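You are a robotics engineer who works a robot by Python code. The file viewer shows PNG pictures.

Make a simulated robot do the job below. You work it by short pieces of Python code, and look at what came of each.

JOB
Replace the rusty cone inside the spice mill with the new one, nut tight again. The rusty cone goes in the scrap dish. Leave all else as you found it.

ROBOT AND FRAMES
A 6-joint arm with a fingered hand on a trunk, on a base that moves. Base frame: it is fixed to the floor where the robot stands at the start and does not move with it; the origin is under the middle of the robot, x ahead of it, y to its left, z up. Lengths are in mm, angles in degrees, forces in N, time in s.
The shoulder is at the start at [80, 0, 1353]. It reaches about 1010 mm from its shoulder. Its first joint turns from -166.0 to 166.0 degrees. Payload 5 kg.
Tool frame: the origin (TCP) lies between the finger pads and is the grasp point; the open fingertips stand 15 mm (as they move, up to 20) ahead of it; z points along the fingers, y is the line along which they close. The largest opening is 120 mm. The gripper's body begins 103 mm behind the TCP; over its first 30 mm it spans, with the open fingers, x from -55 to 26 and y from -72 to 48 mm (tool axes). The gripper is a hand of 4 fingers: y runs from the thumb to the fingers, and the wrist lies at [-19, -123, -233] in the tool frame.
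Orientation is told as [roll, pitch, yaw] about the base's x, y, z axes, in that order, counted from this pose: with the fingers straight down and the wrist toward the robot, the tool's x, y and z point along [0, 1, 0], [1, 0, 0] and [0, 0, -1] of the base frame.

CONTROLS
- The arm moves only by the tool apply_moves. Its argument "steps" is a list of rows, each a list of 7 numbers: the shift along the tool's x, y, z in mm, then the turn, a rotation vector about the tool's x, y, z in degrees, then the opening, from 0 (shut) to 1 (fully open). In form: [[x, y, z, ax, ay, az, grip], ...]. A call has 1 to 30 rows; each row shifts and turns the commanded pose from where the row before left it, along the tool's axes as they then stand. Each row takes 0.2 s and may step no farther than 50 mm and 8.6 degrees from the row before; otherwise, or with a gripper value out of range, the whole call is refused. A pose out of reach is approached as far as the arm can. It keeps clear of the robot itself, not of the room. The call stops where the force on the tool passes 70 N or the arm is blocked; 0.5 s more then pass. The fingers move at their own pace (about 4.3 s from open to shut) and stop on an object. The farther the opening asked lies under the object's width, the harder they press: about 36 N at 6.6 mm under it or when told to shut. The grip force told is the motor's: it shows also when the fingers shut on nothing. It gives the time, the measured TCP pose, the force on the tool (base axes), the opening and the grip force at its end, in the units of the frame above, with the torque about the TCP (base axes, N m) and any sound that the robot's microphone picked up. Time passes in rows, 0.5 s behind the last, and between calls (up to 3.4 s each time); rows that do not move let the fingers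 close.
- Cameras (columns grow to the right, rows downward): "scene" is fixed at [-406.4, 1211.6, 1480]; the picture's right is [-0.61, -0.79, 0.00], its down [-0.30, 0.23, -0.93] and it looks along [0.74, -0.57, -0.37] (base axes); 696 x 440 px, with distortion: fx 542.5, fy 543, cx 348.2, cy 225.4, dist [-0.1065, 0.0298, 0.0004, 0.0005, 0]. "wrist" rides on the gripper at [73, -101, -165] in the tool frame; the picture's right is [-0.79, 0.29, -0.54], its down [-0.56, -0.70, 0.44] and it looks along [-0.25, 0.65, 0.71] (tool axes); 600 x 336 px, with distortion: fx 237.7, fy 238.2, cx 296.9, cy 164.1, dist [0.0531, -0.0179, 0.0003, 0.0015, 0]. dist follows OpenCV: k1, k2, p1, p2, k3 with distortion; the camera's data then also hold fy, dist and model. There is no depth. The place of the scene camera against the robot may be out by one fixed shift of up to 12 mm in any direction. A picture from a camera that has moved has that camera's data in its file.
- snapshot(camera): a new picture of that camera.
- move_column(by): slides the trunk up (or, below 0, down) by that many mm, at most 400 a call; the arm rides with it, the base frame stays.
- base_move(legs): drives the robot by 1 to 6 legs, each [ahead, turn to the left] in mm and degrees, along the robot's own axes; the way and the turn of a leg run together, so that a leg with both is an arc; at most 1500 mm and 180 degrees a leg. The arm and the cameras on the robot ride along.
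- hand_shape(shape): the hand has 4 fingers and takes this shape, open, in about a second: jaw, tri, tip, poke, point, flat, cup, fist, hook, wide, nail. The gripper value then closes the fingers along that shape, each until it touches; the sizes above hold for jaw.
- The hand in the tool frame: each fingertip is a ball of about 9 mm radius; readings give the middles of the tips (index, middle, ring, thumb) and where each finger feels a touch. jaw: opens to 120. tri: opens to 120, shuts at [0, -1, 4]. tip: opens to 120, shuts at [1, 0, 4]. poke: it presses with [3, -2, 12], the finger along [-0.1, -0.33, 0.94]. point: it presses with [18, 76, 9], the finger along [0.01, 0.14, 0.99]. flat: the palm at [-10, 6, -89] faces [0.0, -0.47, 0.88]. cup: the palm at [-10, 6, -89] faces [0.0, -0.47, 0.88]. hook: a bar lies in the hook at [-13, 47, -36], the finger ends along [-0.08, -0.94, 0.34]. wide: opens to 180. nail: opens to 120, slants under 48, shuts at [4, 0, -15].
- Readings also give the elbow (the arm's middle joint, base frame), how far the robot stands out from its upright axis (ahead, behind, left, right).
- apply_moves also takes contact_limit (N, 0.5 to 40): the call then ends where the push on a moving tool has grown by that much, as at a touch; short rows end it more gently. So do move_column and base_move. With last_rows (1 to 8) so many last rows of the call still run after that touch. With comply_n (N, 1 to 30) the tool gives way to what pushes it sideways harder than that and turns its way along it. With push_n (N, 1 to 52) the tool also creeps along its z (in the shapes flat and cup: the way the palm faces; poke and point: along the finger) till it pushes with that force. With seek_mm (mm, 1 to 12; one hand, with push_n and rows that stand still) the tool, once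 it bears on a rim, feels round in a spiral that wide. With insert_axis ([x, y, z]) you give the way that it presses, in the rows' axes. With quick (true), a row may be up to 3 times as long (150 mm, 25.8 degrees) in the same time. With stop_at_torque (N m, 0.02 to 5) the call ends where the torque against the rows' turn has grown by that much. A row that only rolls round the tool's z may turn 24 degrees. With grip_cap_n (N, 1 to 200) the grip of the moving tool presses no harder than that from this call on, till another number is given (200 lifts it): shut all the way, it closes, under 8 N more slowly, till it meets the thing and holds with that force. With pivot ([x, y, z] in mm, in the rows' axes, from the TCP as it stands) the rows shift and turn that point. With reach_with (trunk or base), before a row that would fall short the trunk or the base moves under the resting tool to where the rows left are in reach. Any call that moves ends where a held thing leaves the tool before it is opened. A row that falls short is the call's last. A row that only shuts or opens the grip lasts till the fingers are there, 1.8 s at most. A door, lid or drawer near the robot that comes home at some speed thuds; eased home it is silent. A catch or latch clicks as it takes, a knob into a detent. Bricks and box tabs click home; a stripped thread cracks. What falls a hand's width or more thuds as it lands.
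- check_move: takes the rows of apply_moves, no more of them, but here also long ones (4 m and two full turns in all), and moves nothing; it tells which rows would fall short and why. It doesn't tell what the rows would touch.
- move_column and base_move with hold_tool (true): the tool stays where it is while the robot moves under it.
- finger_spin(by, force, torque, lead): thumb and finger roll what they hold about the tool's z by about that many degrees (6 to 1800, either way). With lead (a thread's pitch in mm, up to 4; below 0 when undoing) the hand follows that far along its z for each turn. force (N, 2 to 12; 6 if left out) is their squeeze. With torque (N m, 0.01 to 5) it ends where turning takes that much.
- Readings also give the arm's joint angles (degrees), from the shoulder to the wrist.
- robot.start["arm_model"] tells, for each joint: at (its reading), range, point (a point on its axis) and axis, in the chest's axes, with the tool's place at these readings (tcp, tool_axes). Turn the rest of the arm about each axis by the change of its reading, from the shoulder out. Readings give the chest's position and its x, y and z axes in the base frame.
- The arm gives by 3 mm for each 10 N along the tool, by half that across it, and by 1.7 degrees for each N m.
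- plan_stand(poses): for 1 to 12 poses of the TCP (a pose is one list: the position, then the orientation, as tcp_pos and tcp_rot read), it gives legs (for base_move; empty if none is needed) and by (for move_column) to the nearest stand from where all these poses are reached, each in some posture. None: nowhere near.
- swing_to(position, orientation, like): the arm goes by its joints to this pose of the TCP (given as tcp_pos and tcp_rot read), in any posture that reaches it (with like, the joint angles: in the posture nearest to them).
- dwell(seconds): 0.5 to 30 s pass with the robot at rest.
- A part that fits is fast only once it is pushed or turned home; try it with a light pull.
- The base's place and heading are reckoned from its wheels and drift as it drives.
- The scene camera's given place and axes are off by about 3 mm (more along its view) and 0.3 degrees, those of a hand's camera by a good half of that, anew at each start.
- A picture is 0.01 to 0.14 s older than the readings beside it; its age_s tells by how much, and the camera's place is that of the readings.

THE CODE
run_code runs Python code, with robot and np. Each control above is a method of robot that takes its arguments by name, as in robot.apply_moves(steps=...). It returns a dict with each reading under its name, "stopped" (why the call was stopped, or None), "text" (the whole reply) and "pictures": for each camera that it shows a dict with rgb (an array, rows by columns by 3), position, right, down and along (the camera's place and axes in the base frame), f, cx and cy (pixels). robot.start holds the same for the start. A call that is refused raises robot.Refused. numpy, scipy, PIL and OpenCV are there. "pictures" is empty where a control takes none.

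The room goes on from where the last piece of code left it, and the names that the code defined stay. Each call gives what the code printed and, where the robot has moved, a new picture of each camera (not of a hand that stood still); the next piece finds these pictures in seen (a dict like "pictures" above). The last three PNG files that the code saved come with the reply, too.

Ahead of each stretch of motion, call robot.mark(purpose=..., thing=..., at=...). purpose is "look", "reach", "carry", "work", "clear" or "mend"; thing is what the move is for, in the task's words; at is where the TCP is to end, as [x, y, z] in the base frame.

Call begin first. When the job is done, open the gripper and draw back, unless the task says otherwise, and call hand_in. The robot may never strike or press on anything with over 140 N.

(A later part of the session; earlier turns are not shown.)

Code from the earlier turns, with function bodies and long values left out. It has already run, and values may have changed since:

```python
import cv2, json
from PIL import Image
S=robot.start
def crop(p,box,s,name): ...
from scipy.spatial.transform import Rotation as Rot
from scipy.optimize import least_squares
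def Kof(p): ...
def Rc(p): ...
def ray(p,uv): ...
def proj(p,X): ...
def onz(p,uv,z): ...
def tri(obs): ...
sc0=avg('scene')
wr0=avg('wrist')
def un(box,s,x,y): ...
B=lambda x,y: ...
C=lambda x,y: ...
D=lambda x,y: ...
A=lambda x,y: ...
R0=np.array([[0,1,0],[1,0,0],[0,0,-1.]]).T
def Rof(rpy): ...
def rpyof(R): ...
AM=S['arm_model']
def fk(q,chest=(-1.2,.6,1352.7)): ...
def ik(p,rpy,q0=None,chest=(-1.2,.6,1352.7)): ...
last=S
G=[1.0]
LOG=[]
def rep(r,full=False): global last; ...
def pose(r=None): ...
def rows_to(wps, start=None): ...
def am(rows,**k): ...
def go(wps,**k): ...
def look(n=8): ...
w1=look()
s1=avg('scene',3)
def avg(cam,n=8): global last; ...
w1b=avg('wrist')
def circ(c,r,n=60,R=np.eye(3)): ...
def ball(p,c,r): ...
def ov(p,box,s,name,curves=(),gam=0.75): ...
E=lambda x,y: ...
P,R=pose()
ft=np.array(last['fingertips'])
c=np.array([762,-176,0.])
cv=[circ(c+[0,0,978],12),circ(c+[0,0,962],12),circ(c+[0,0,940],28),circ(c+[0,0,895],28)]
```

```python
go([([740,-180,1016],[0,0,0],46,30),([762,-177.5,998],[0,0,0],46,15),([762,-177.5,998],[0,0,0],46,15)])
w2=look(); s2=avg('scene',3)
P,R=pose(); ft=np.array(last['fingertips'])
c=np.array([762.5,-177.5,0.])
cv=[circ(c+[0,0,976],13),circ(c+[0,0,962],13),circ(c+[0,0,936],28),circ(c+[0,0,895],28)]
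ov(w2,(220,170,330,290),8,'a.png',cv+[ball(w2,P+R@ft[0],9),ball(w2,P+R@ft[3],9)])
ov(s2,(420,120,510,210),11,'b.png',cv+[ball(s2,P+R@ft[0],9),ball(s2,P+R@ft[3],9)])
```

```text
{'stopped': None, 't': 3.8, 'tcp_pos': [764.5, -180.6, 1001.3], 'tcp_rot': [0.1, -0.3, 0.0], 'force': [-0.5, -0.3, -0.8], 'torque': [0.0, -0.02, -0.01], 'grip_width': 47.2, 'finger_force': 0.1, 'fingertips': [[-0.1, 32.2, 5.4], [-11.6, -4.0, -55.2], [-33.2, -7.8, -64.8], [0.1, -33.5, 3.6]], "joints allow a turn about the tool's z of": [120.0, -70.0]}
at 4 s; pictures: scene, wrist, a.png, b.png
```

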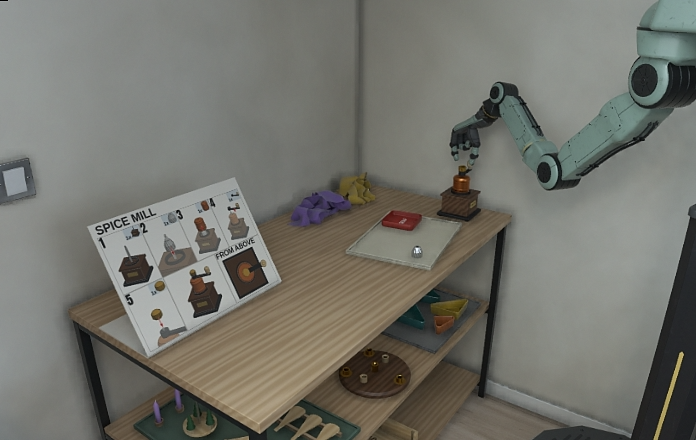

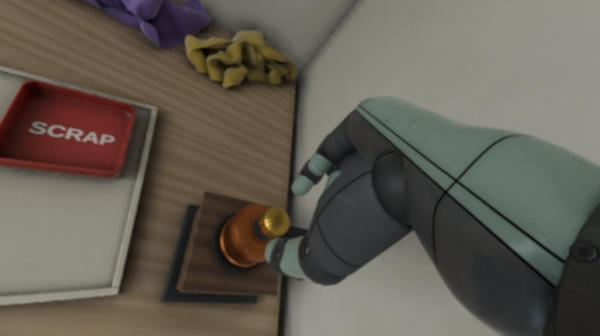

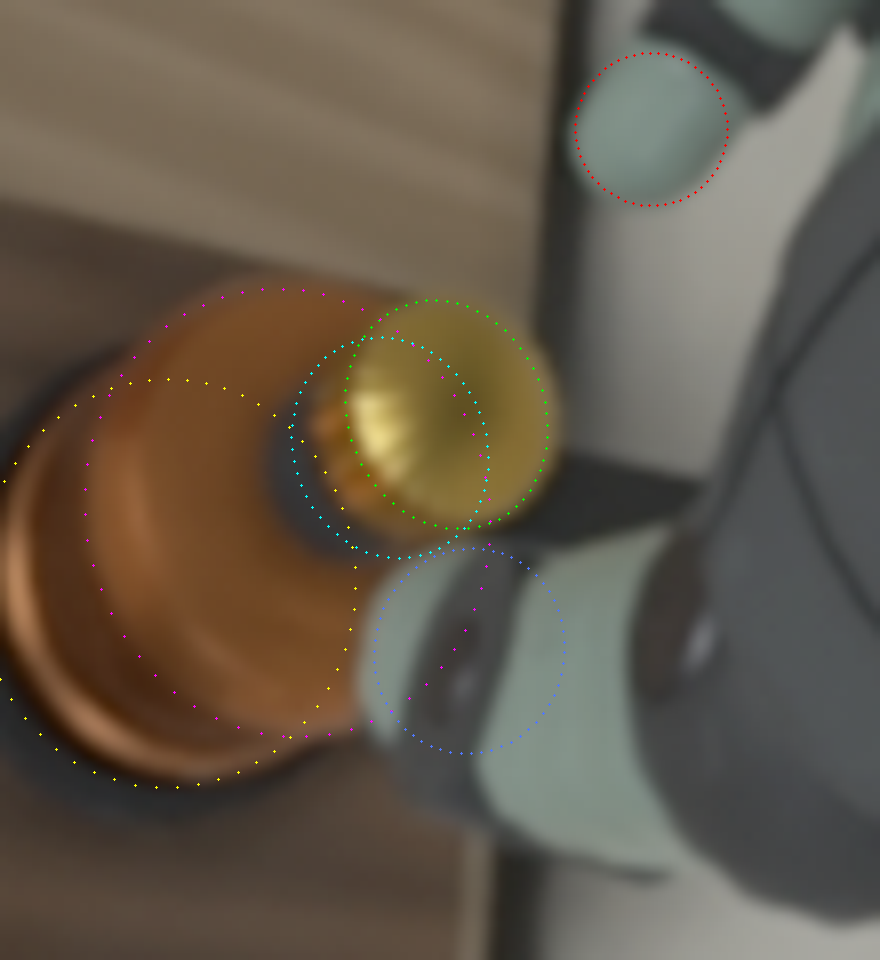

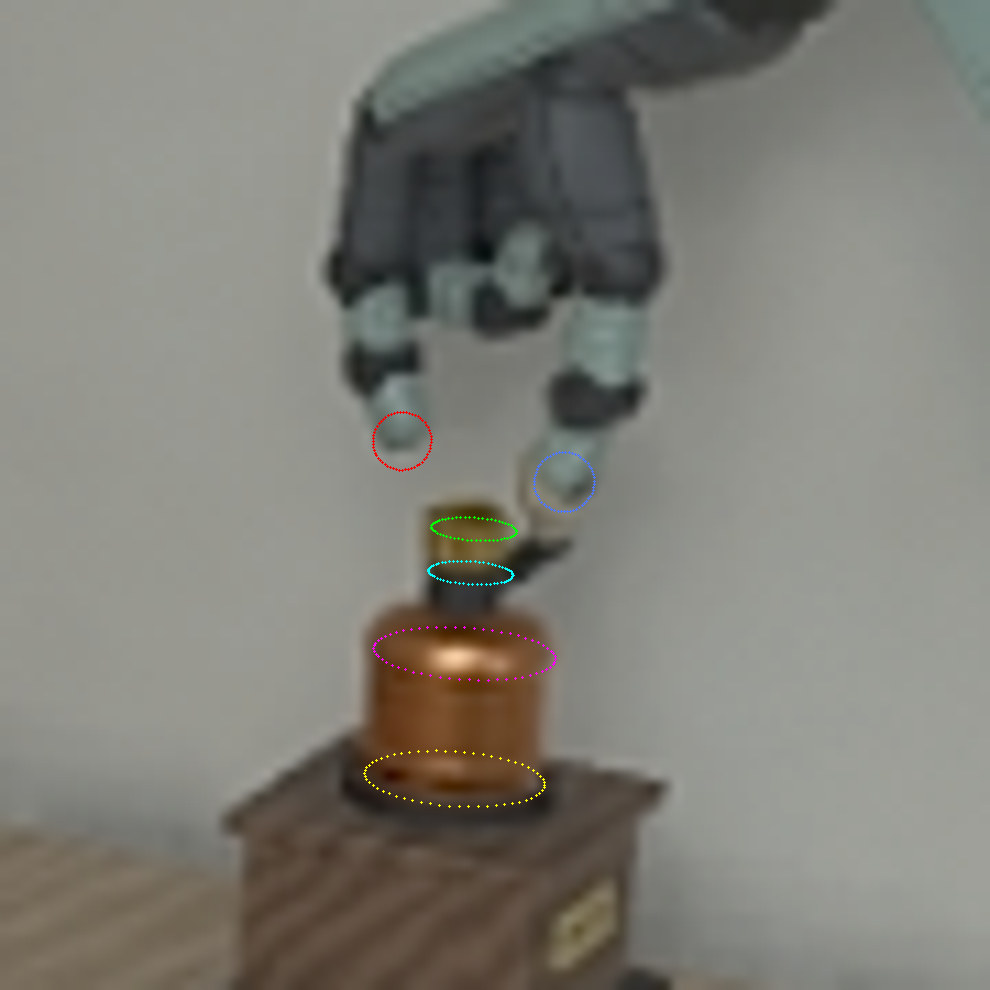

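```python
print(robot.check_move(steps=[[0,0,10,0,0,0,G[0]]])['text'])
for r in [S]+LOG:
    p,R_,_=fk(r['joint angles'],r['chest position']); print(r['tcp_pos'],r['tcp_rot'],p,rpyof(R_),r['chest position'],r['chest axes'],r['robot x, y, heading'],r['joint angles'])
for w in (w1,w2): print(w['R'].T@(w['position']-w['P']), np.round(w['R'].T@Rc(w).T*1000))
F=lambda x,y:un((220,170),8,x,y)
print(tri([(wr0,C(669,288)),(w1,E(421,517)),(w2,F(437,419))]))
print(tri([(w1,E(421,517)),(w2,F(437,419))]))
print(seen['wrist']['position'],w2['position'])
```

```text
every row is in reach
fingertips at the last pose, as now bent (base frame): [[795.0, -179.0, 985.0], [759.0, -191.0, 1045.0], [755.0, -212.0, 1055.0], [730.0, -179.0, 987.0]]
[558.7, -205.2, 1038.2] [-0.1, 0.0, 0.0] [ 557.8 -204.2 1038.6] [-0.  0. -0.] [-1.2, 0.6, 1352.7] [[1.0, 0.0, -0.0001], [0.0, 1.0, 0.0001], [0.0001, -0.0001, 1.0]] [0.0, -1.2, -0.1] [32.2, 25.5, 0.0, 123.0, 20.6, -114.5, -17.8]
[558.6, -205.2, 1038.3] [-0.1, 0.0, 0.0] [ 557.7 -204.2 1038.6] [-0.  0. -0.] [-1.3, 0.6, 1352.7] [[1.0, 0.0, 0.0], [0.0, 1.0, 0.0001], [0.0, -0.0001, 1.0]] [0.0, -1.2, -0.1] [32.2, 25.5, 0.0, 123.0, 20.6, -114.5, -17.8]
[689.4, -184.9, 1023.8] [0.1, 0.4, 0.0] [ 689.2 -183.7 1025. ] [0.1 0.3 0.1] [-0.9, 0.6, 1352.7] [[1.0, 0.0, -0.0003], [0.0, 1.0, 0.0001], [0.0003, -0.0001, 1.0]] [0.0, -1.2, -0.1] [22.7, 35.0, 0.0, 100.9, 13.7, -101.1, -15.9]
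[764.5, -180.6, 1001.3] [0.1, -0.3, 0.0] [ 762.  -180.4 1000.4] [ 0.2 -0.3  0. ] [-1.6, 0.7, 1352.7] [[1.0, 0.0, 0.0003], [0.0, 1.0, 0.0], [-0.0003, 0.0, 1.0]] [0.0, -1.2, -0.1] [19.8, 40.6, 0.0, 84.5, 12.0, -89.5, -16.0]
[  72.6 -102.3 -164.4] [[-789. -561. -251.]
 [ 288. -698.  656.]
 [-543.  445.  712.]]
[  71.1 -102.5 -162.4] [[-790. -559. -252.]
 [ 286. -699.  655.]
 [-542.  445.  713.]]
(array([ 764.3, -178.2,  968.8]), [np.float64(0.605438692805414), np.float64(0.23097805952017306), np.float64(0.8272354660135083)])
(array([ 764.6, -178.6,  968.5]), [np.float64(0.524480435637617), np.float64(0.5244804356378087)])
[ 661.2 -109.8 1163.3] [ 661.2 -109.8 1163.3]
at 4 s; pictures: scene, wrist
```

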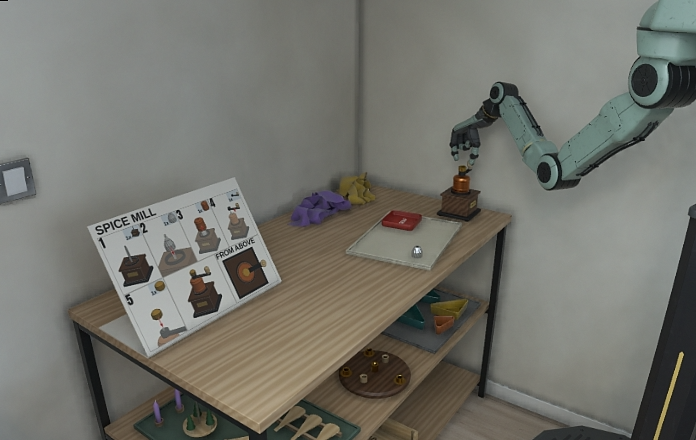

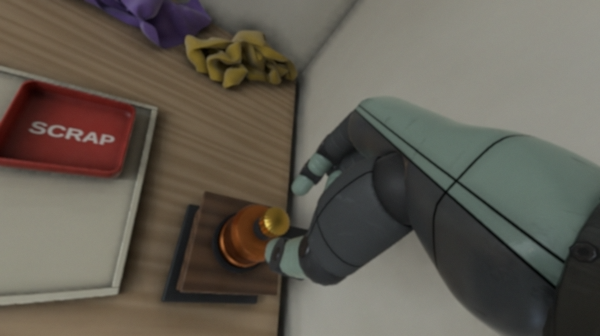

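```python
r=robot.check_move(steps=[[0,0,0,0,0,0,G[0]]]);print(r.keys())
KEY='fingertips at the last pose, as now bent (base frame)'
rng=np.random.default_rng(0)
def cmdpose(n=10):
    ft=np.array(last['fingertips']);a=[];b=[]
    for i in range(n):
        if i%2==0: d=rng.normal(size=3); d*=70/np.linalg.norm(d)
        else: d=-d+rng.uniform(-.5,.5,3)
        r=robot.check_move(steps=[[*map(float,d),0,0,0,G[0]]])
        v=r.get(KEY)
        if v is None:
            if KEY not in r['text']: continue
            v=json.loads(r['text'].split(KEY+': ')[1].split('\n')[0])
        a+=list(ft+d);b+=list(v)
    a=np.array(a);b=np.array(b)
    Rr,_=Rot.align_vectors(b-b.mean(0),a-a.mean(0));R=Rr.as_matrix();P=b.mean(0)-R@a.mean(0)
    res=np.abs(a@R.T+P-b).max()
    if res>1: print('cmdpose residual',res)
    return P,R
np.set_printoptions(precision=2,suppress=True)
import time
for i in range(2):
    t=time.time();P,R=cmdpose();print(P,rpyof(R),time.time()-t)
```

```text
dict_keys(['stopped', 'text', 'every row is in reach', 'fingertips at the last pose, as now bent (base frame)', 'pictures'])
[ 763.04 -178.6  1000.06] [ 0.05 -0.46 -0.01] 0.6401982307434082
[ 763.17 -178.7  1000.  ] [ 0.01 -0.55  0.01] 0.6466474533081055
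at 4 s; pictures: scene, wrist
```

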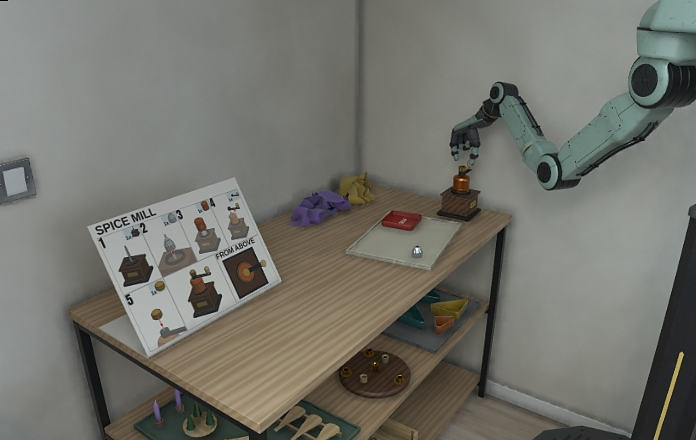

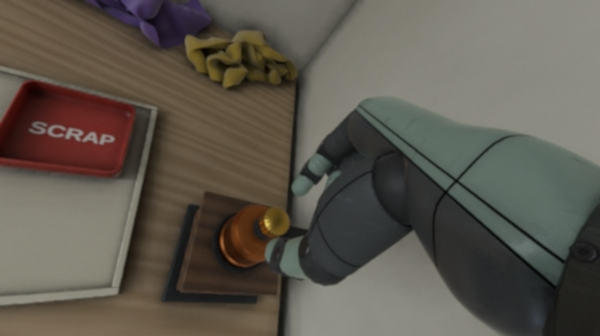

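```python
def go(wps,**k): return am(rows_to(wps,cmdpose(16)),**k)
CAMT=np.array([73,-101,-165.])
RCT=Rof(S['tcp_rot']).T@Rc(wr0).T
def look(n=8):
    p=avg('wrist',n); p['P'],p['R']=pose(); p['Pc'],p['Rc']=cmdpose(16); p['ft']=np.array(last['fingertips'])
    Pf,Rf,_=fk(last['joint angles'],last['chest position']); p['Pf']=Pf;p['Rf']=Rf
    print('cmd',p['Pc'],rpyof(p['Rc']),'| meas',p['P'],'| fk',Pf,rpyof(Rf),'| cam',p['position']-p['R']@CAMT, rpyof(Rc(p).T@RCT.T))
    return p
def toolcam(p):
    q=dict(p);q['position']=CAMT;q['right'],q['down'],q['along']=RCT.T;return q
go([([764,-176.5,990],[0,0,0],44,10),([764,-176.5,973.5],[0,0,0],40,9)])
w3=look(); s3=avg('scene',3)
t=toolcam(w3);ft=w3['ft']
ov(t,(230,160,340,270),9,'a.png',[circ([0,0,-2.5],13),circ([0,0,11.5],13),ball(t,ft[0],9),ball(t,ft[3],9)])
ov(s3,(420,120,510,210),11,'b.png')
```

```text
{'stopped': None, 't': 5.0, 'tcp_pos': [764.4, -177.2, 971.7], 'tcp_rot': [-0.3, -0.1, 0.0], 'force': [0.2, 0.0, 0.0], 'torque': [0.01, 0.01, -0.02], 'grip_width': 38.2, 'finger_force': 0.0, 'fingertips': [[-0.1, 29.5, 5.9], [-10.8, -4.5, -55.8], [-33.5, -8.1, -66.0], [-0.1, -29.5, 4.3]], "joints allow a turn about the tool's z of": [120.0, -70.0]}
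cmdpose residual 1.5241627224536387
cmd [ 763.61 -176.29  973.4 ] [0.12 0.12 0.03] | meas [ 764.4 -177.2  971.7] | fk [ 762.83 -175.81  971.86] [-0.19  0.01  0.02] | cam [ 764.49 -177.26  970.96] [-0.33 -0.07  0.09]
at 5 s; pictures: scene, wrist, a.png, b.png
```

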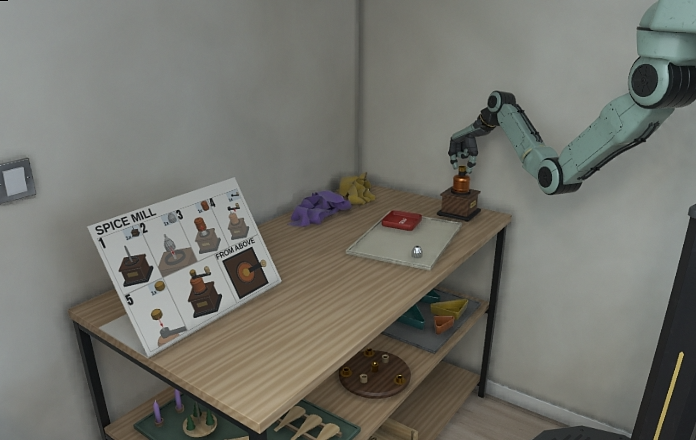

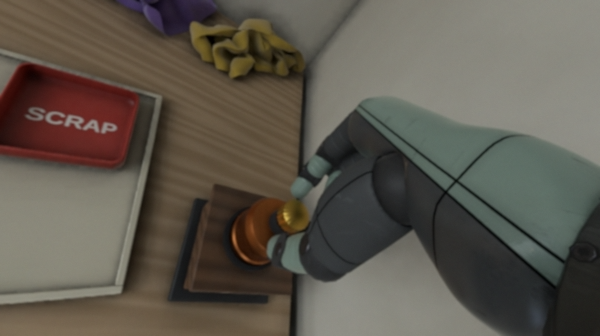

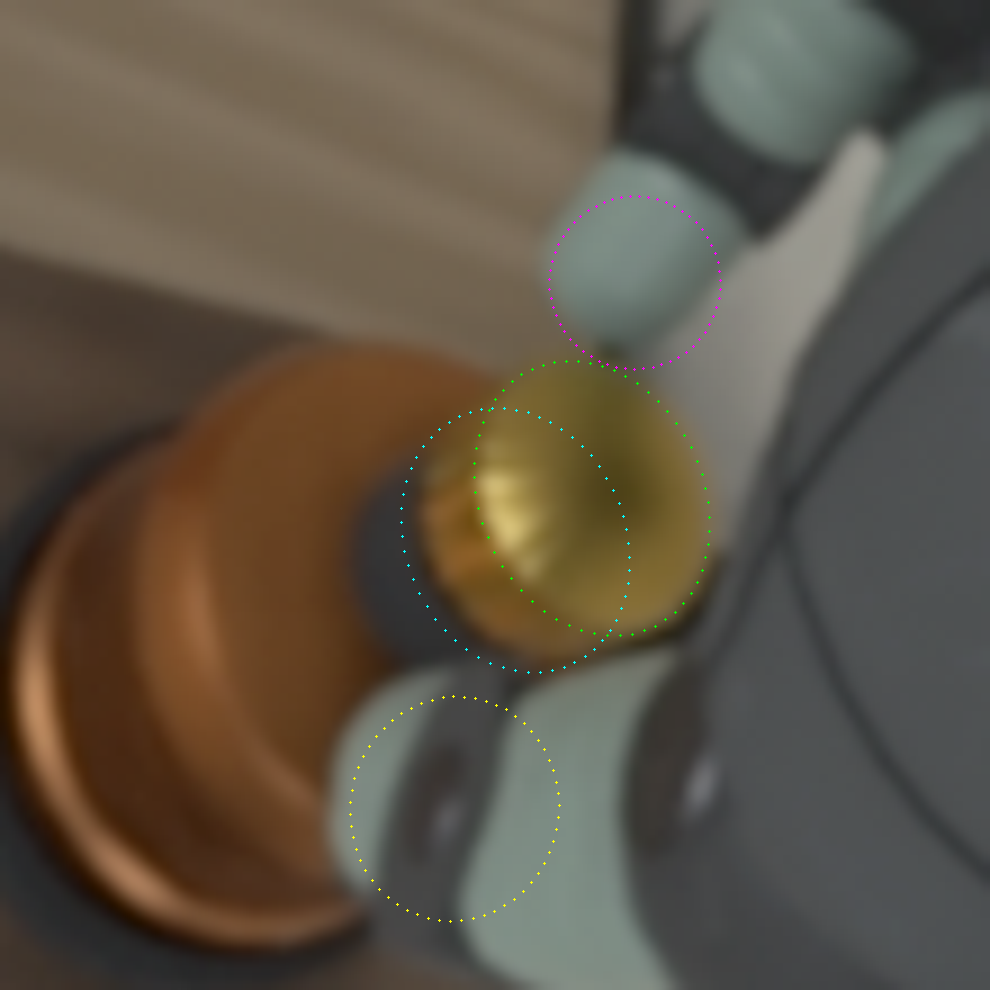

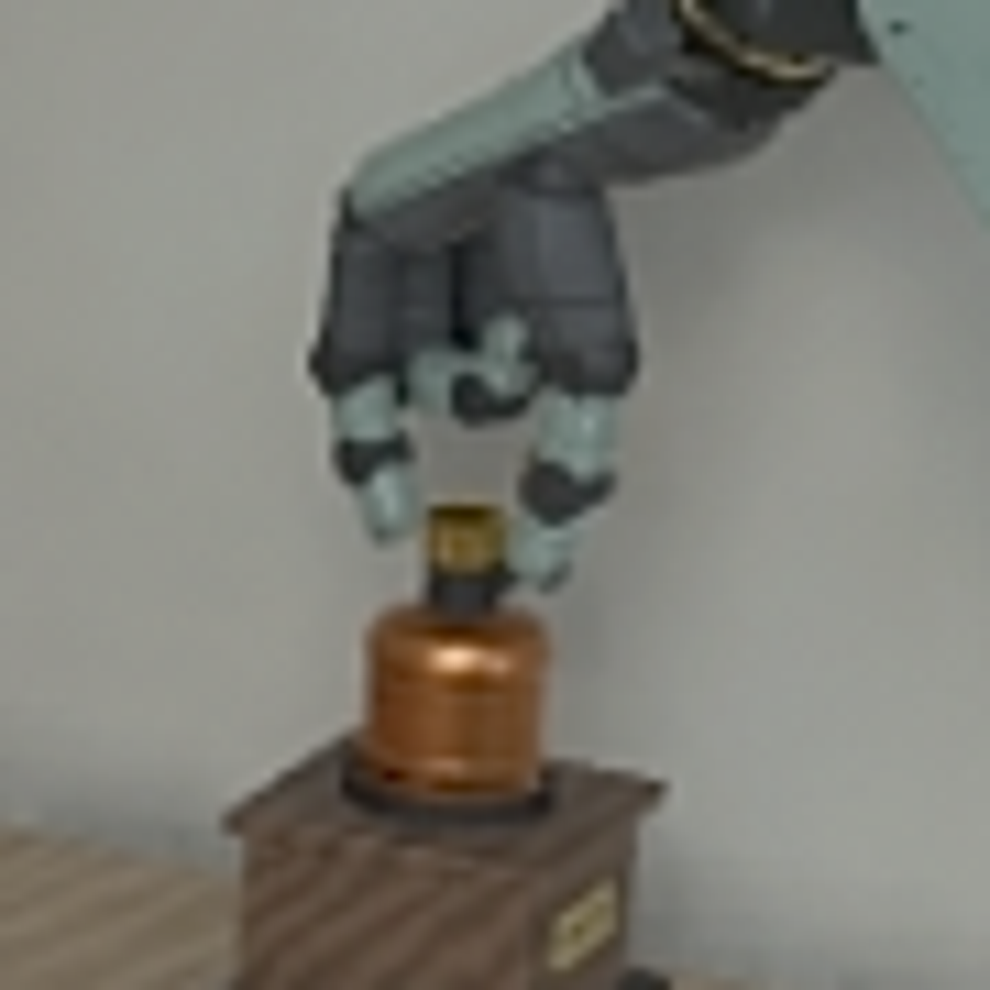

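```python
def cmdpose(n=16):
    ft=np.array(last['fingertips']);ds=[];vs=[]
    for i in range(n):
        if i%2==0: d=rng.normal(size=3); d*=70/np.linalg.norm(d)
        else: d=-d+rng.uniform(-.5,.5,3)
        r=robot.check_move(steps=[[*map(float,d),0,0,0,G[0]]])
        if KEY in r and 'every row is in reach' in r: ds.append(d);vs.append(r[KEY])
    ds=np.array(ds);vs=np.array(vs);m=vs.mean(1)
    R=Rot.align_vectors(m-m.mean(0),ds-ds.mean(0))[0].as_matrix()
    Ps=(vs-(ds@R.T)[:,None]).mean(0)-ft@R.T
    return Ps.mean(0),R
robot.mark(purpose='work',thing='nut',at=[764,-176.5,982])
r=rep(robot.finger_spin(by=-360,lead=-2,force=8),True)
def view(curves=(),box=(220,150,340,280),sbox=(420,110,520,220),n=8):
    w=look(n); s=avg('scene',3); t=toolcam(w); ft=w['ft']
    ov(t,box,1000//max(box[2]-box[0],box[3]-box[1]),'a.png',[ball(t,ft[0],9),ball(t,ft[3],9)]+list(curves))
    ov(s,sbox,1000//max(sbox[2]-sbox[0],sbox[3]-sbox[1]),'b.png'); return w,s
NUT=[circ([0,0,-2.5],13),circ([0,0,11.5],13)]
w4,s4=view(NUT)
```

```text
t: 55.6
tcp_pos: [765.0, -180.7, 975.5]
tcp_rot: [0.1, 0.3, -0.6]
force: [0.1, -0.7, -0.4]
mean force: [-0.1, -0.04, -0.03]
torque: [0.01, 0.02, -0.01]
grip_width: 31.9
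finger_force: 0.0
shape: tip
fingertips: [[1.4, 25.3, 4.4], [-11.1, -5.6, -59.6], [-32.2, -8.3, -68.6], [-0.3, -24.6, 2.9]]
joint angles: [19.4, 39.4, 0.0, 82.4, 11.2, -86.6, -15.9]
elbow: [351.9, -94.6, 1061.1]
trunk travel left (down, up): [-632.0, 208.0]
robot x, y, heading: [0.0, -1.2, -0.1]
stands out: [822.0, 296.0, 338.0, 338.0]
chest position: [-1.2, 0.6, 1352.7]
chest axes: [[1.0, 0.0, -0.0001], [0.0, 1.0, 0.0001], [0.0001, -0.0001, 1.0]]
fingers rolled: -360.0
strokes: 5
cmd [ 765.77 -180.14  974.01] [ 0.03  0.37 -0.57] | meas [ 765.  -180.7  975.5] | fk [ 764.56 -179.31  975.51] [ 0.06  0.23 -0.58] | cam [ 765.27 -181.36  973.75] [-0.08  0.29 -0.56]
at 56 s; pictures: scene, wrist, a.png, b.png
```

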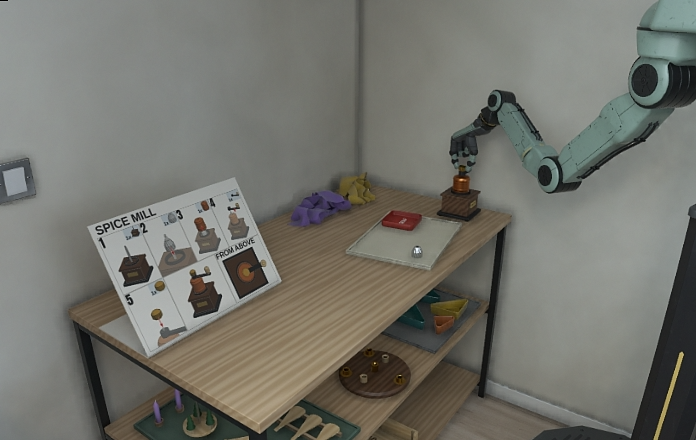

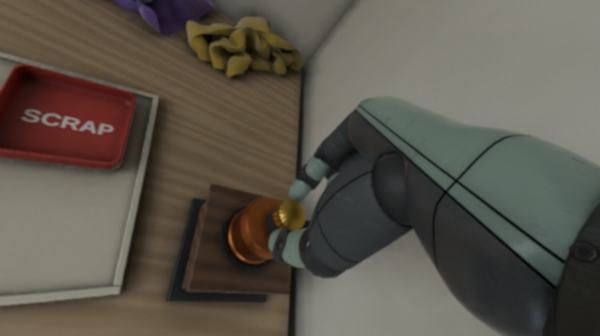

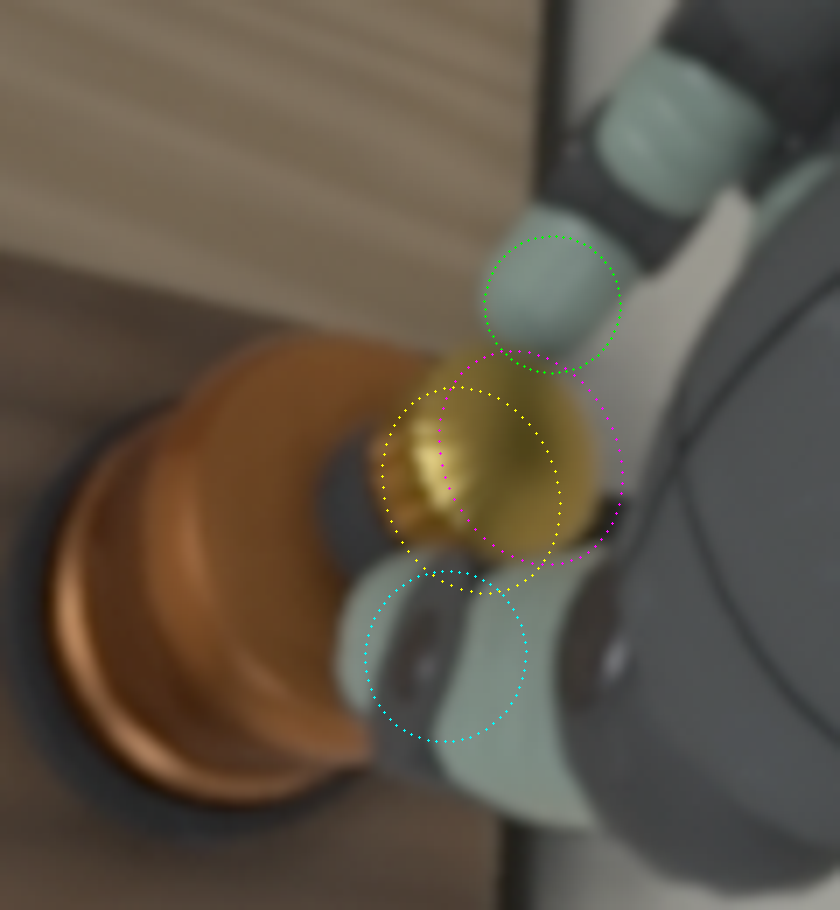

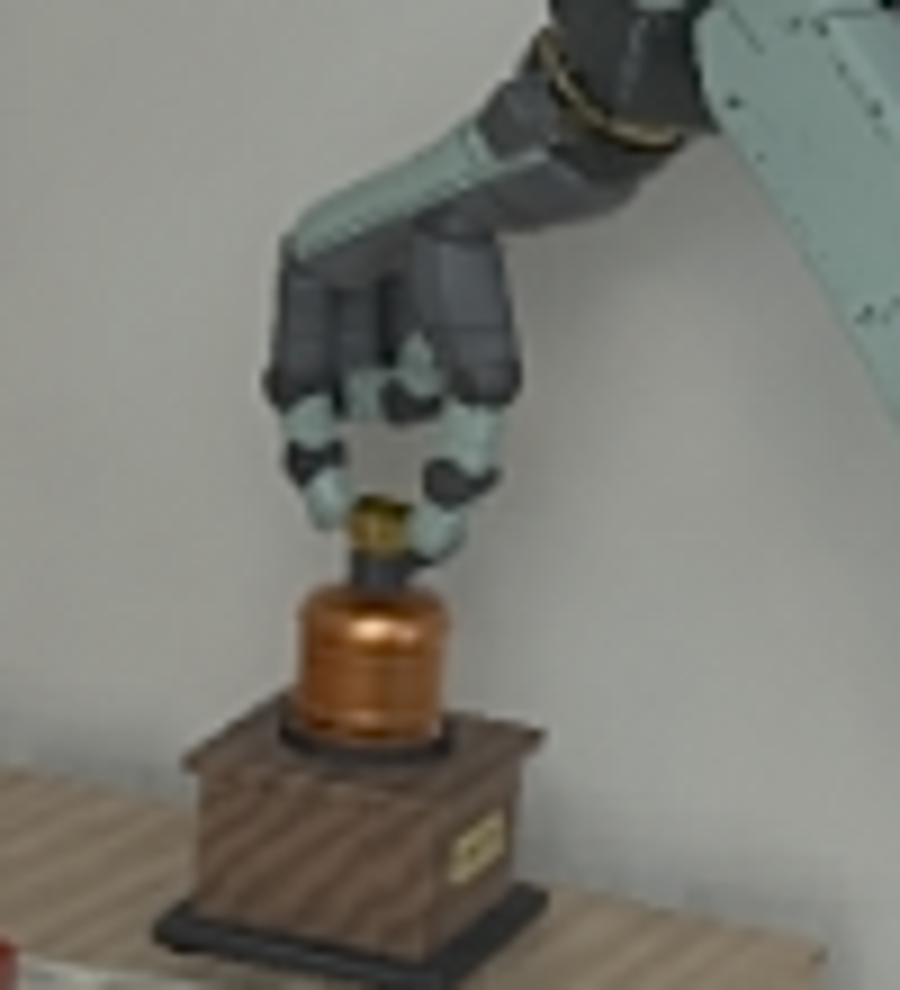

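```python
def side(ps,box,s,name,gam=.75):
    ims=[np.array(Image.fromarray((255*(p['rgb']/255.)**gam).astype(np.uint8)).crop(box).resize(((box[2]-box[0])*s,(box[3]-box[1])*s),Image.BICUBIC)) for p in ps]
    Image.fromarray(np.hstack(ims)).save(name)
side([s3,s4],(445,152,480,195),18,'a.png'); side([w3,w4],(225,180,315,275),8,'b.png')
for s in (s2,s3,s4): print((s['f32'][162:178,461:464,0]-s['f32'][162:178,461:464,2]).mean(1).round())
print(np.abs(s4['f32']-sc0['f32'])[198:222,436:482].mean())
```

```text
[ 7.  9. 15. 27. 39. 49. 57. 61. 55. 36. 13. -0.  0. 10. 27. 46.]
[ 5.  8. 14. 24. 30. 42. 51. 56. 51. 35. 13.  0. -0.  9. 25. 44.]
[ 6.  7. 12. 20. 29. 39. 48. 50. 43. 26.  7. -2.  0. 11. 26. 39.]
0.82461506
at 56 s; pictures: a.png, b.png
```

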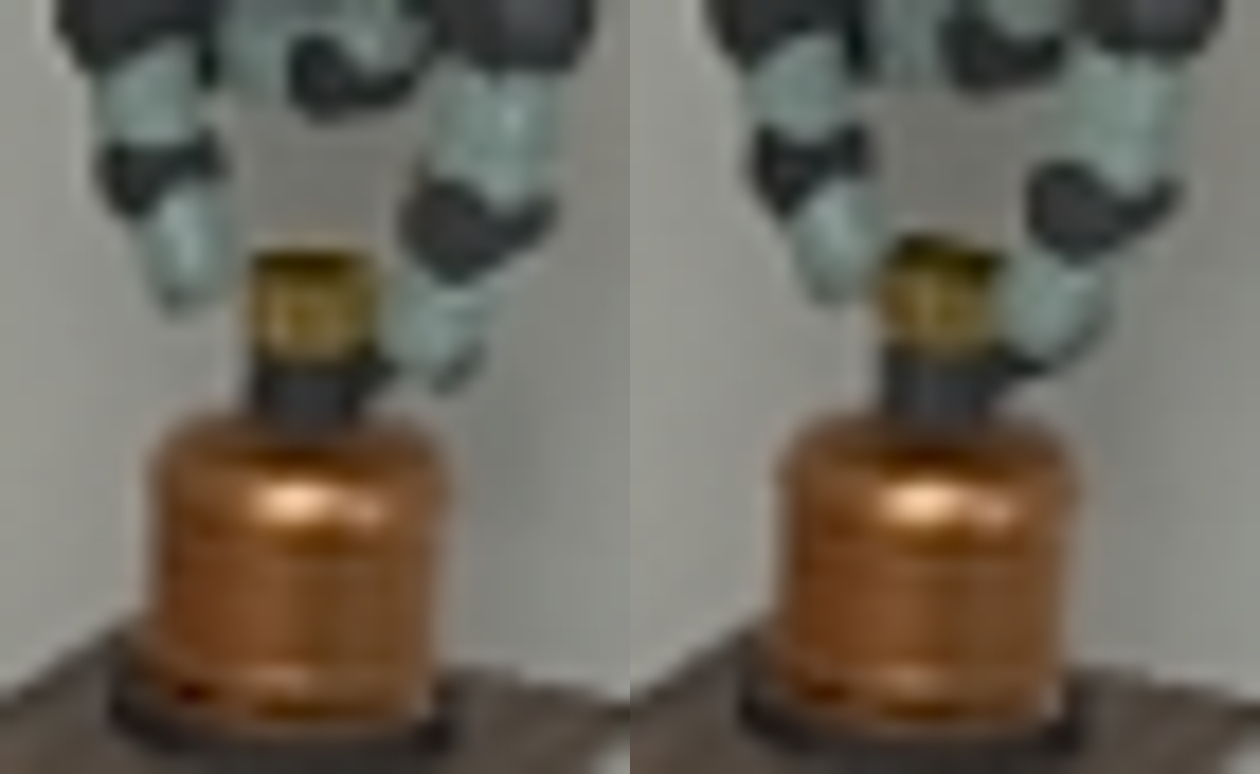

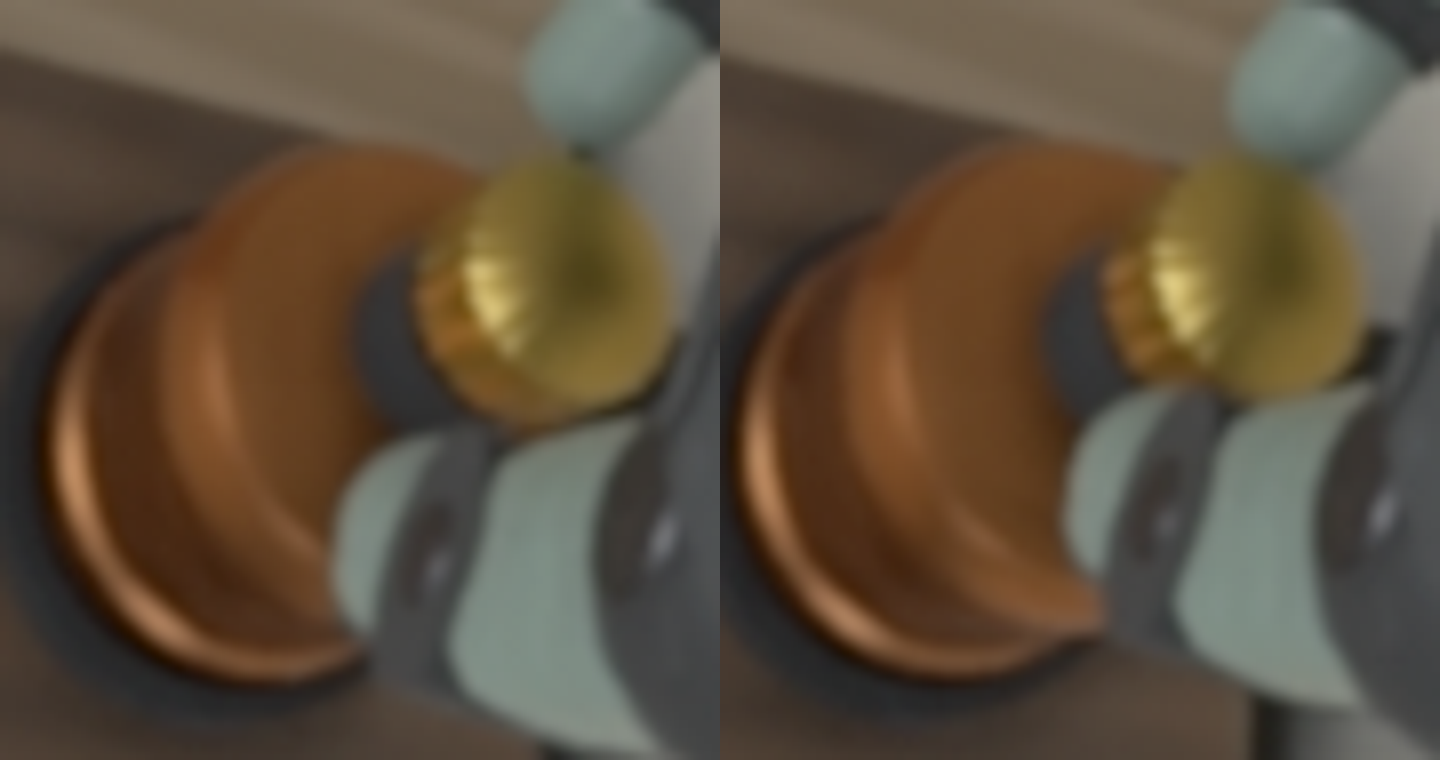

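```python
r=rep(robot.finger_spin(by=-720,lead=-1.25,force=8))
w5,s5=view(NUT)
for s in (s3,s4,s5): print((s['f32'][160:178,461:464,0]-s['f32'][160:178,461:464,2]).mean(1).round())
```

```text
{'stopped': None, 't': 120.8, 'tcp_pos': [765.6, -179.0, 975.6], 'tcp_rot': [0.2, 0.9, 50.1], 'force': [0.2, 0.1, -0.8], 'mean force': [-0.18, -0.01, -0.13], 'torque': [-0.03, 0.0, 0.03], 'grip_width': 35.3, 'finger_force': 0.1, 'fingertips': [[0.5, 25.3, 4.9], [-11.3, -2.8, -59.2], [-33.1, -8.1, -67.3], [0.0, -25.8, 2.9]], 'fingers rolled': -530.0, 'strokes': 6}
cmd [ 764.72 -179.08  976.51] [ 0.19  0.87 50.08] | meas [ 765.6 -179.   975.6] | fk [ 764.42 -178.    976.96] [ 0.23  0.88 50.14] | cam [ 766.57 -178.77  974.68] [ 0.16  0.87 50.06]
[ 5.  5.  5.  8. 14. 24. 30. 42. 51. 56. 51. 35. 13.  0. -0.  9. 25. 44.]
[ 6.  6.  6.  7. 12. 20. 29. 39. 48. 50. 43. 26.  7. -2.  0. 11. 26. 39.]
[ 5.  5.  6. 10. 19. 32. 44. 53. 57. 53. 38. 16.  1. -3.  2. 15. 30. 46.]
at 121 s; pictures: scene, wrist, a.png, b.png
```

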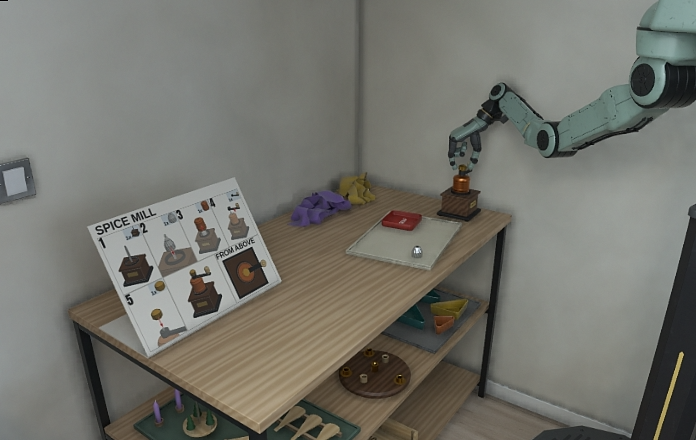

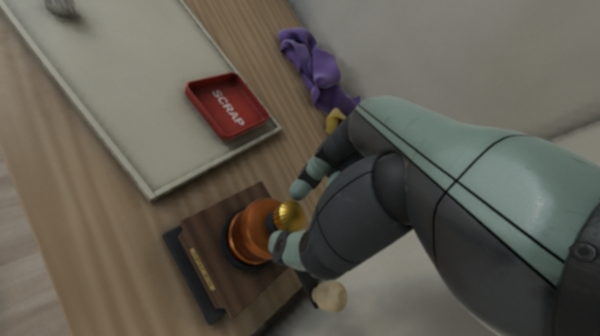

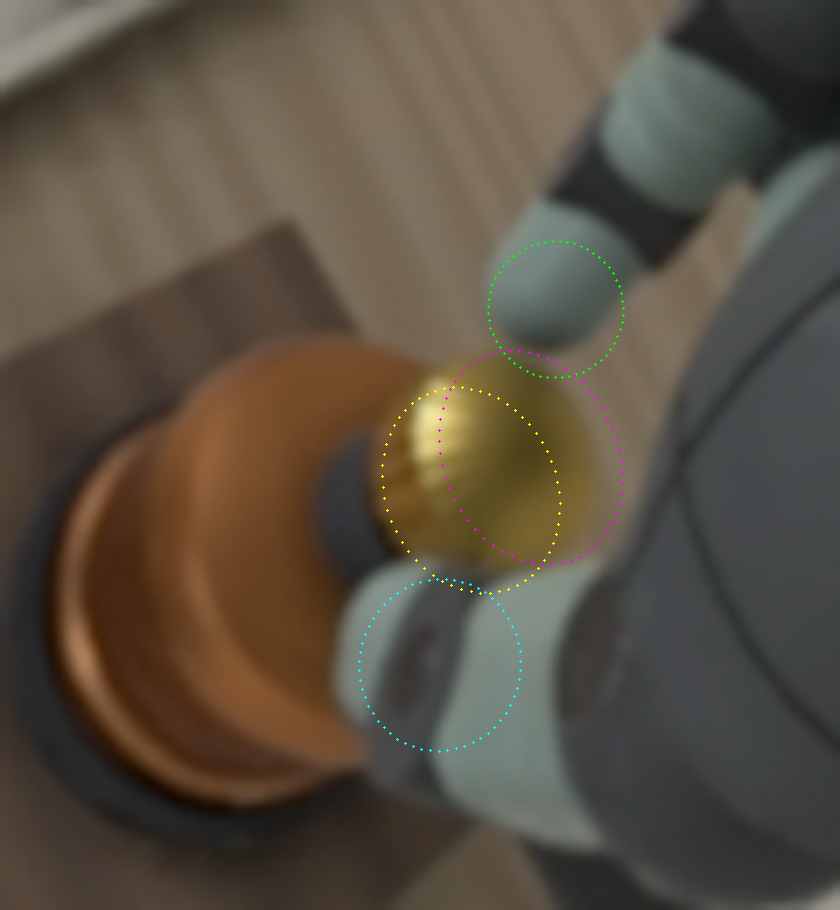

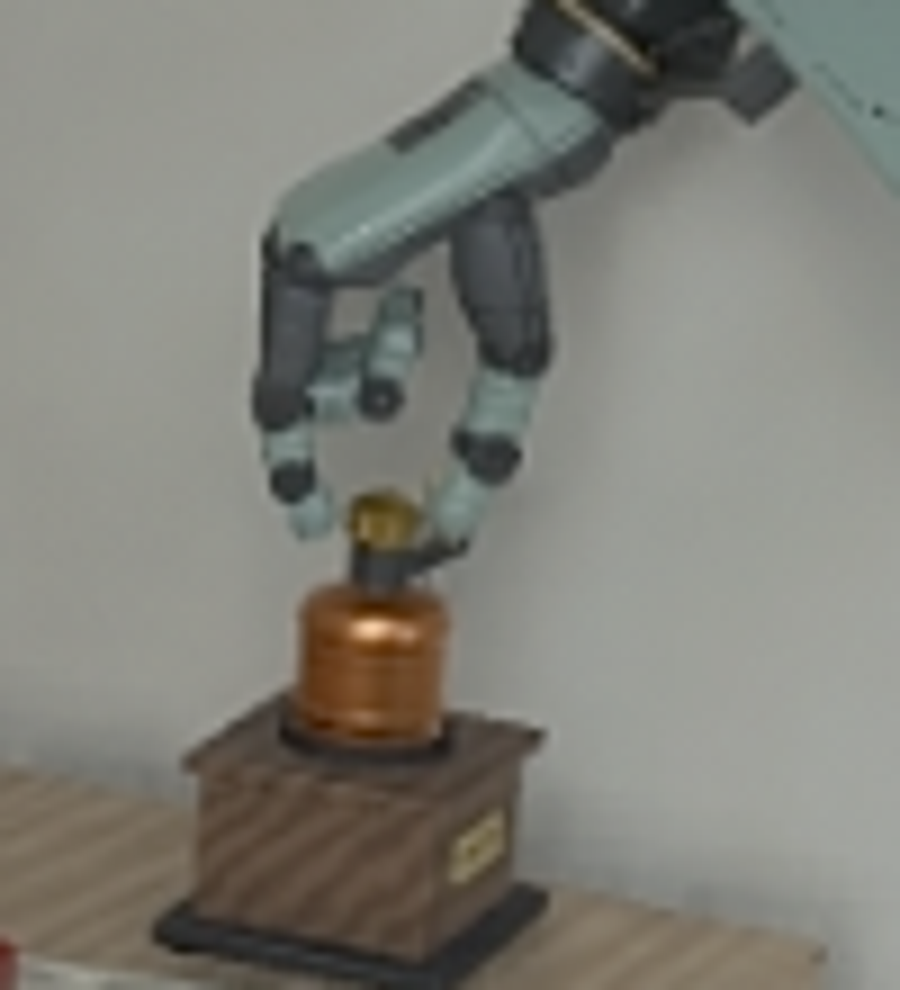

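```python
print(last['text'])
print(fk(last['joint angles'])[2])
crop(s5,(430,40,696,230),4,'a.png')
ov(w5,(0,0,600,336),2,'b.png')
nw=np.array([-np.sin(np.radians(17.5)),np.cos(np.radians(17.5)),0])
for p in fk(last['joint angles'])[2]+[np.array([764,-178,0.]),np.array([595.1,-337.5,0]),np.array([178.7,-535.9,0]),np.array([493.7,-380.9,0])]: print(p,(p-[648,-323,0])@nw)
crop(sc0,(470,360,696,440),5,'c.png')
```

```text
t: 120.8
tcp_pos: [765.6, -179.0, 975.6]
tcp_rot: [0.2, 0.9, 50.1]
force: [0.2, 0.1, -0.8]
mean force: [-0.18, -0.01, -0.13]
torque: [-0.03, 0.0, 0.03]
grip_width: 35.3
finger_force: 0.1
shape: tip
fingertips: [[0.5, 25.3, 4.9], [-11.3, -2.8, -59.2], [-33.1, -8.1, -67.3], [0.0, -25.8, 2.9]]
joint angles: [24.4, 53.7, 0.0, 54.4, 34.9, -96.0, -66.9]
elbow: [401.0, -146.7, 1145.6]
trunk travel left (down, up): [-632.0, 208.0]
robot x, y, heading: [0.0, -1.2, -0.1]
stands out: [836.0, 296.0, 338.0, 347.0]
chest position: [-1.2, 0.6, 1352.7]
chest axes: [[1.0, 0.0, -0.0001], [0.0, 1.0, 0.0001], [0.0001, -0.0001, 1.0]]
fingers rolled: -530.0
strokes: 6
[array([  78.7,    0.7, 1457.8]), array([  78.7,    0.7, 1352.8]), array([ 168.31,  -39.91, 1280.49]), array([ 398.32, -144.27, 1142.97]), array([ 503.5 , -191.92, 1139.92]), array([ 703.47, -282.68, 1211.73]), array([ 729.81, -250.82, 1155.19])]
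[  78.7    0.7 1457.8] 479.9099886149837
[  78.7    0.7 1352.8] 479.9089332050444
[ 168.31  -39.91 1280.49] 414.2334233731613
[ 398.32 -144.27 1142.97] 245.53733104644343
[ 503.5  -191.92 1139.92] 168.46357129286972
[ 703.47 -282.68 1211.73] 21.775441542026872
[ 729.81 -250.82 1155.19] 44.23964464989088
[ 764. -178.    0.] 103.40708511599722
[ 595.1 -337.5    0. ] 2.0784410079267506
[ 178.7 -535.9    0. ] -61.925107106942114
[ 493.7 -380.9    0. ] -8.821306584812973
at 121 s; pictures: a.png, b.png, c.png
```

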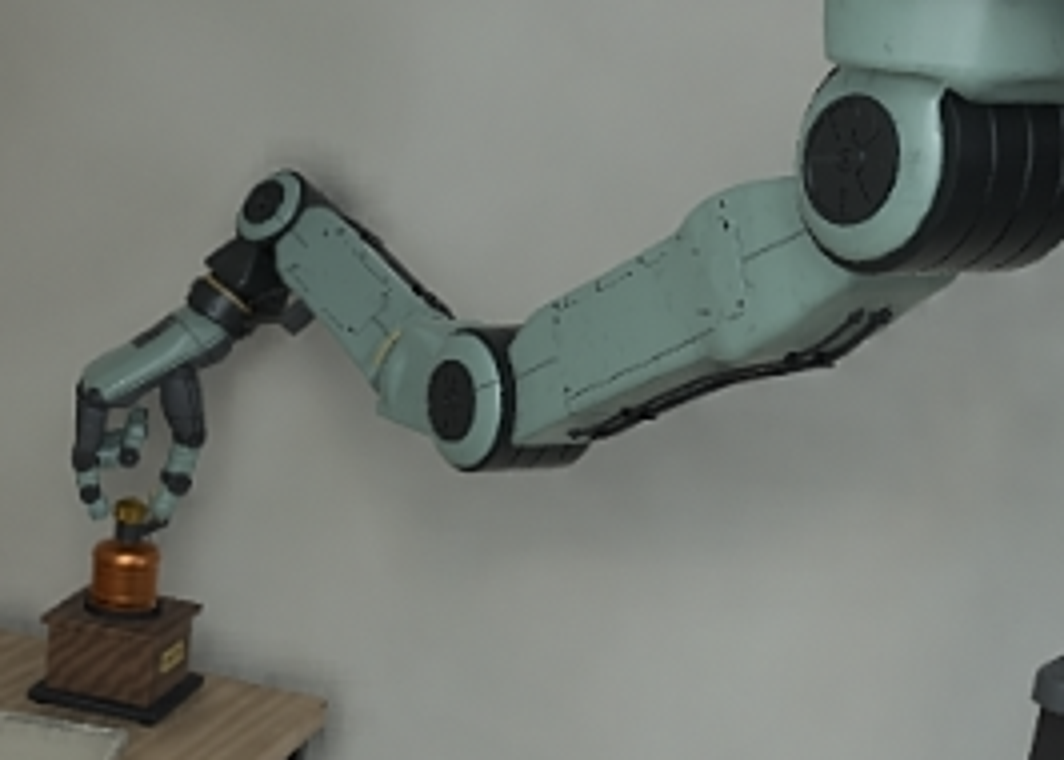

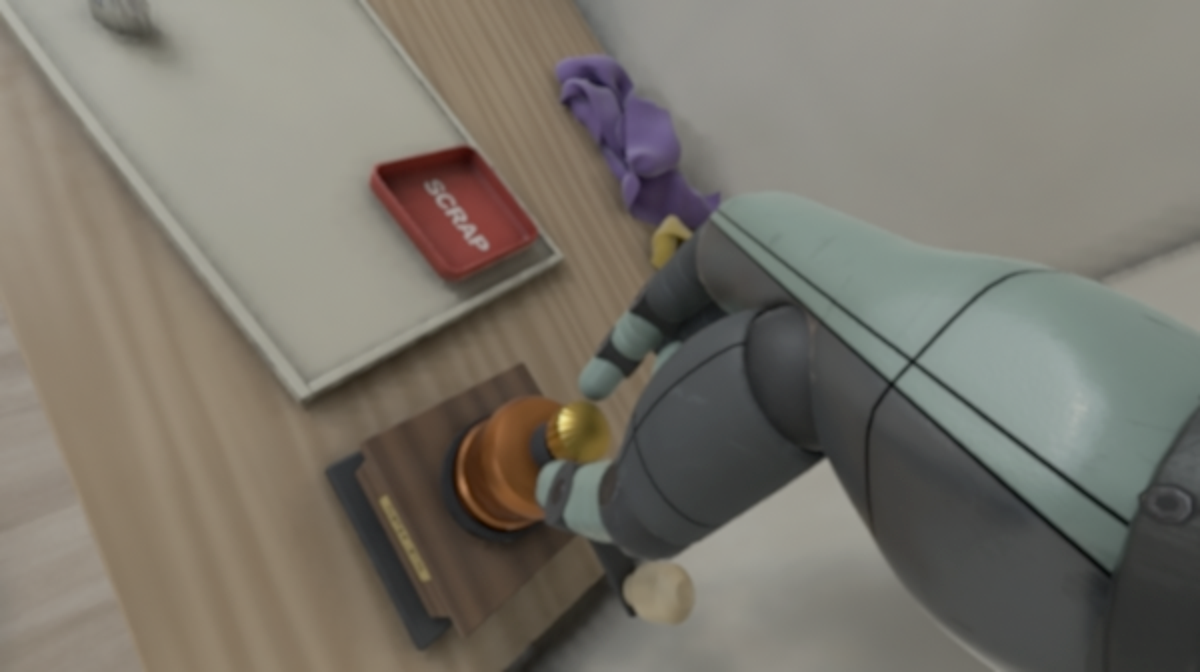

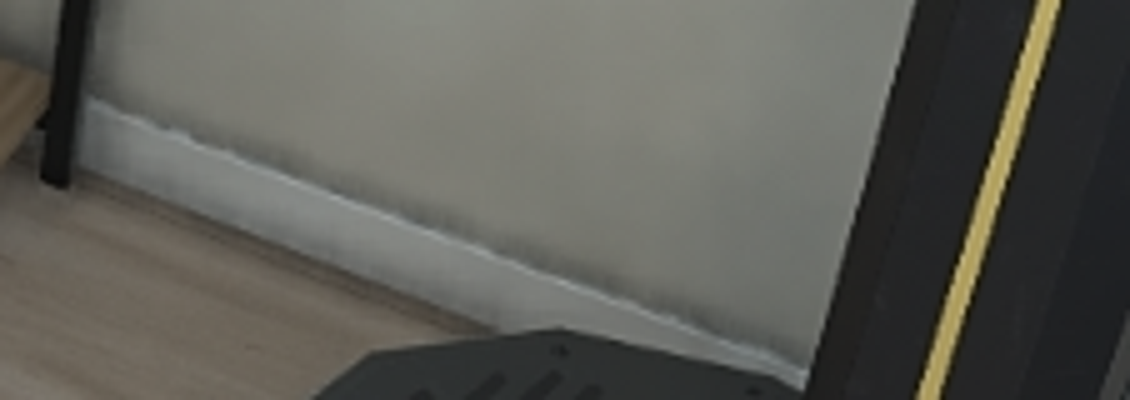

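```python
for uv in [(486,394.4),(568,426.6)]: 
    p=onz(sc0,uv,4);print(p,(p-[648,-323,0])@nw)
H=lambda x,y:un((220,150),7,x,y)
print(tri([(w4,H(486,452)),(w5,H(486,460))]))
c=np.array([764,-178,0.])
cv=[circ(c+[0,0,978],12.5),circ(c+[0,0,966],12.5),circ(c+[0,0,936],27.5),circ(c+[0,0,895],28),circ(c+[0,0,946],11),circ(c+[0,0,886],34)]
ov(w5,(215,180,355,320),7,'a.png',cv);ov(w4,(215,180,355,320),7,'b.png',cv)
q=last['joint angles']
for yaw in (20,0,-30,-60,-80,-100):
    q,cst=ik([764,-178,977],[0,0,yaw],q);print(yaw,q,cst,(fk(q)[2][5]-[648,-323,0])@nw)
print('knob',tri([(sc0,A(527,185)),(w5,(330,296))]))
```

```text
[ 663.21 -330.9     4.  ] -12.105247557275586
[ 337.4  -427.86    4.  ] -6.6055056322767
(array([ 764.12, -177.58,  972.2 ]), [np.float64(0.5407566358138487), np.float64(0.5407566358139302)])
20 [ 22.53  43.15   0.    75.28  24.   -89.43 -36.46] 3.1782311510814124e-26 78.66359244300381
0 [ 19.41  39.29   0.    82.81  11.56 -86.76 -16.37] 2.3386580172043606e-21 121.87891124876857
-30 [ 13.26  37.77   0.    85.73  -9.99 -87.72  13.92] 2.7993066242572517e-26 180.9535692043047
-60 [  7.69  41.52  -0.    78.47 -28.54 -94.62  43.44] 1.1861941035983685e-26 219.25329414878587
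-80 [   5.41   46.77   -0.     68.11  -36.23 -101.     63.  ] 9.041526755377756e-21 227.8489867053251
-100 [   4.52   54.38   -0.     52.71  -38.75 -106.84   83.77] 3.5209318647895273e-19 221.43210080263367
knob (array([ 783.5 , -244.38,  972.27]), [np.float64(2.490609674980542), np.float64(2.490609674980678)])
at 121 s; pictures: a.png, b.png
```

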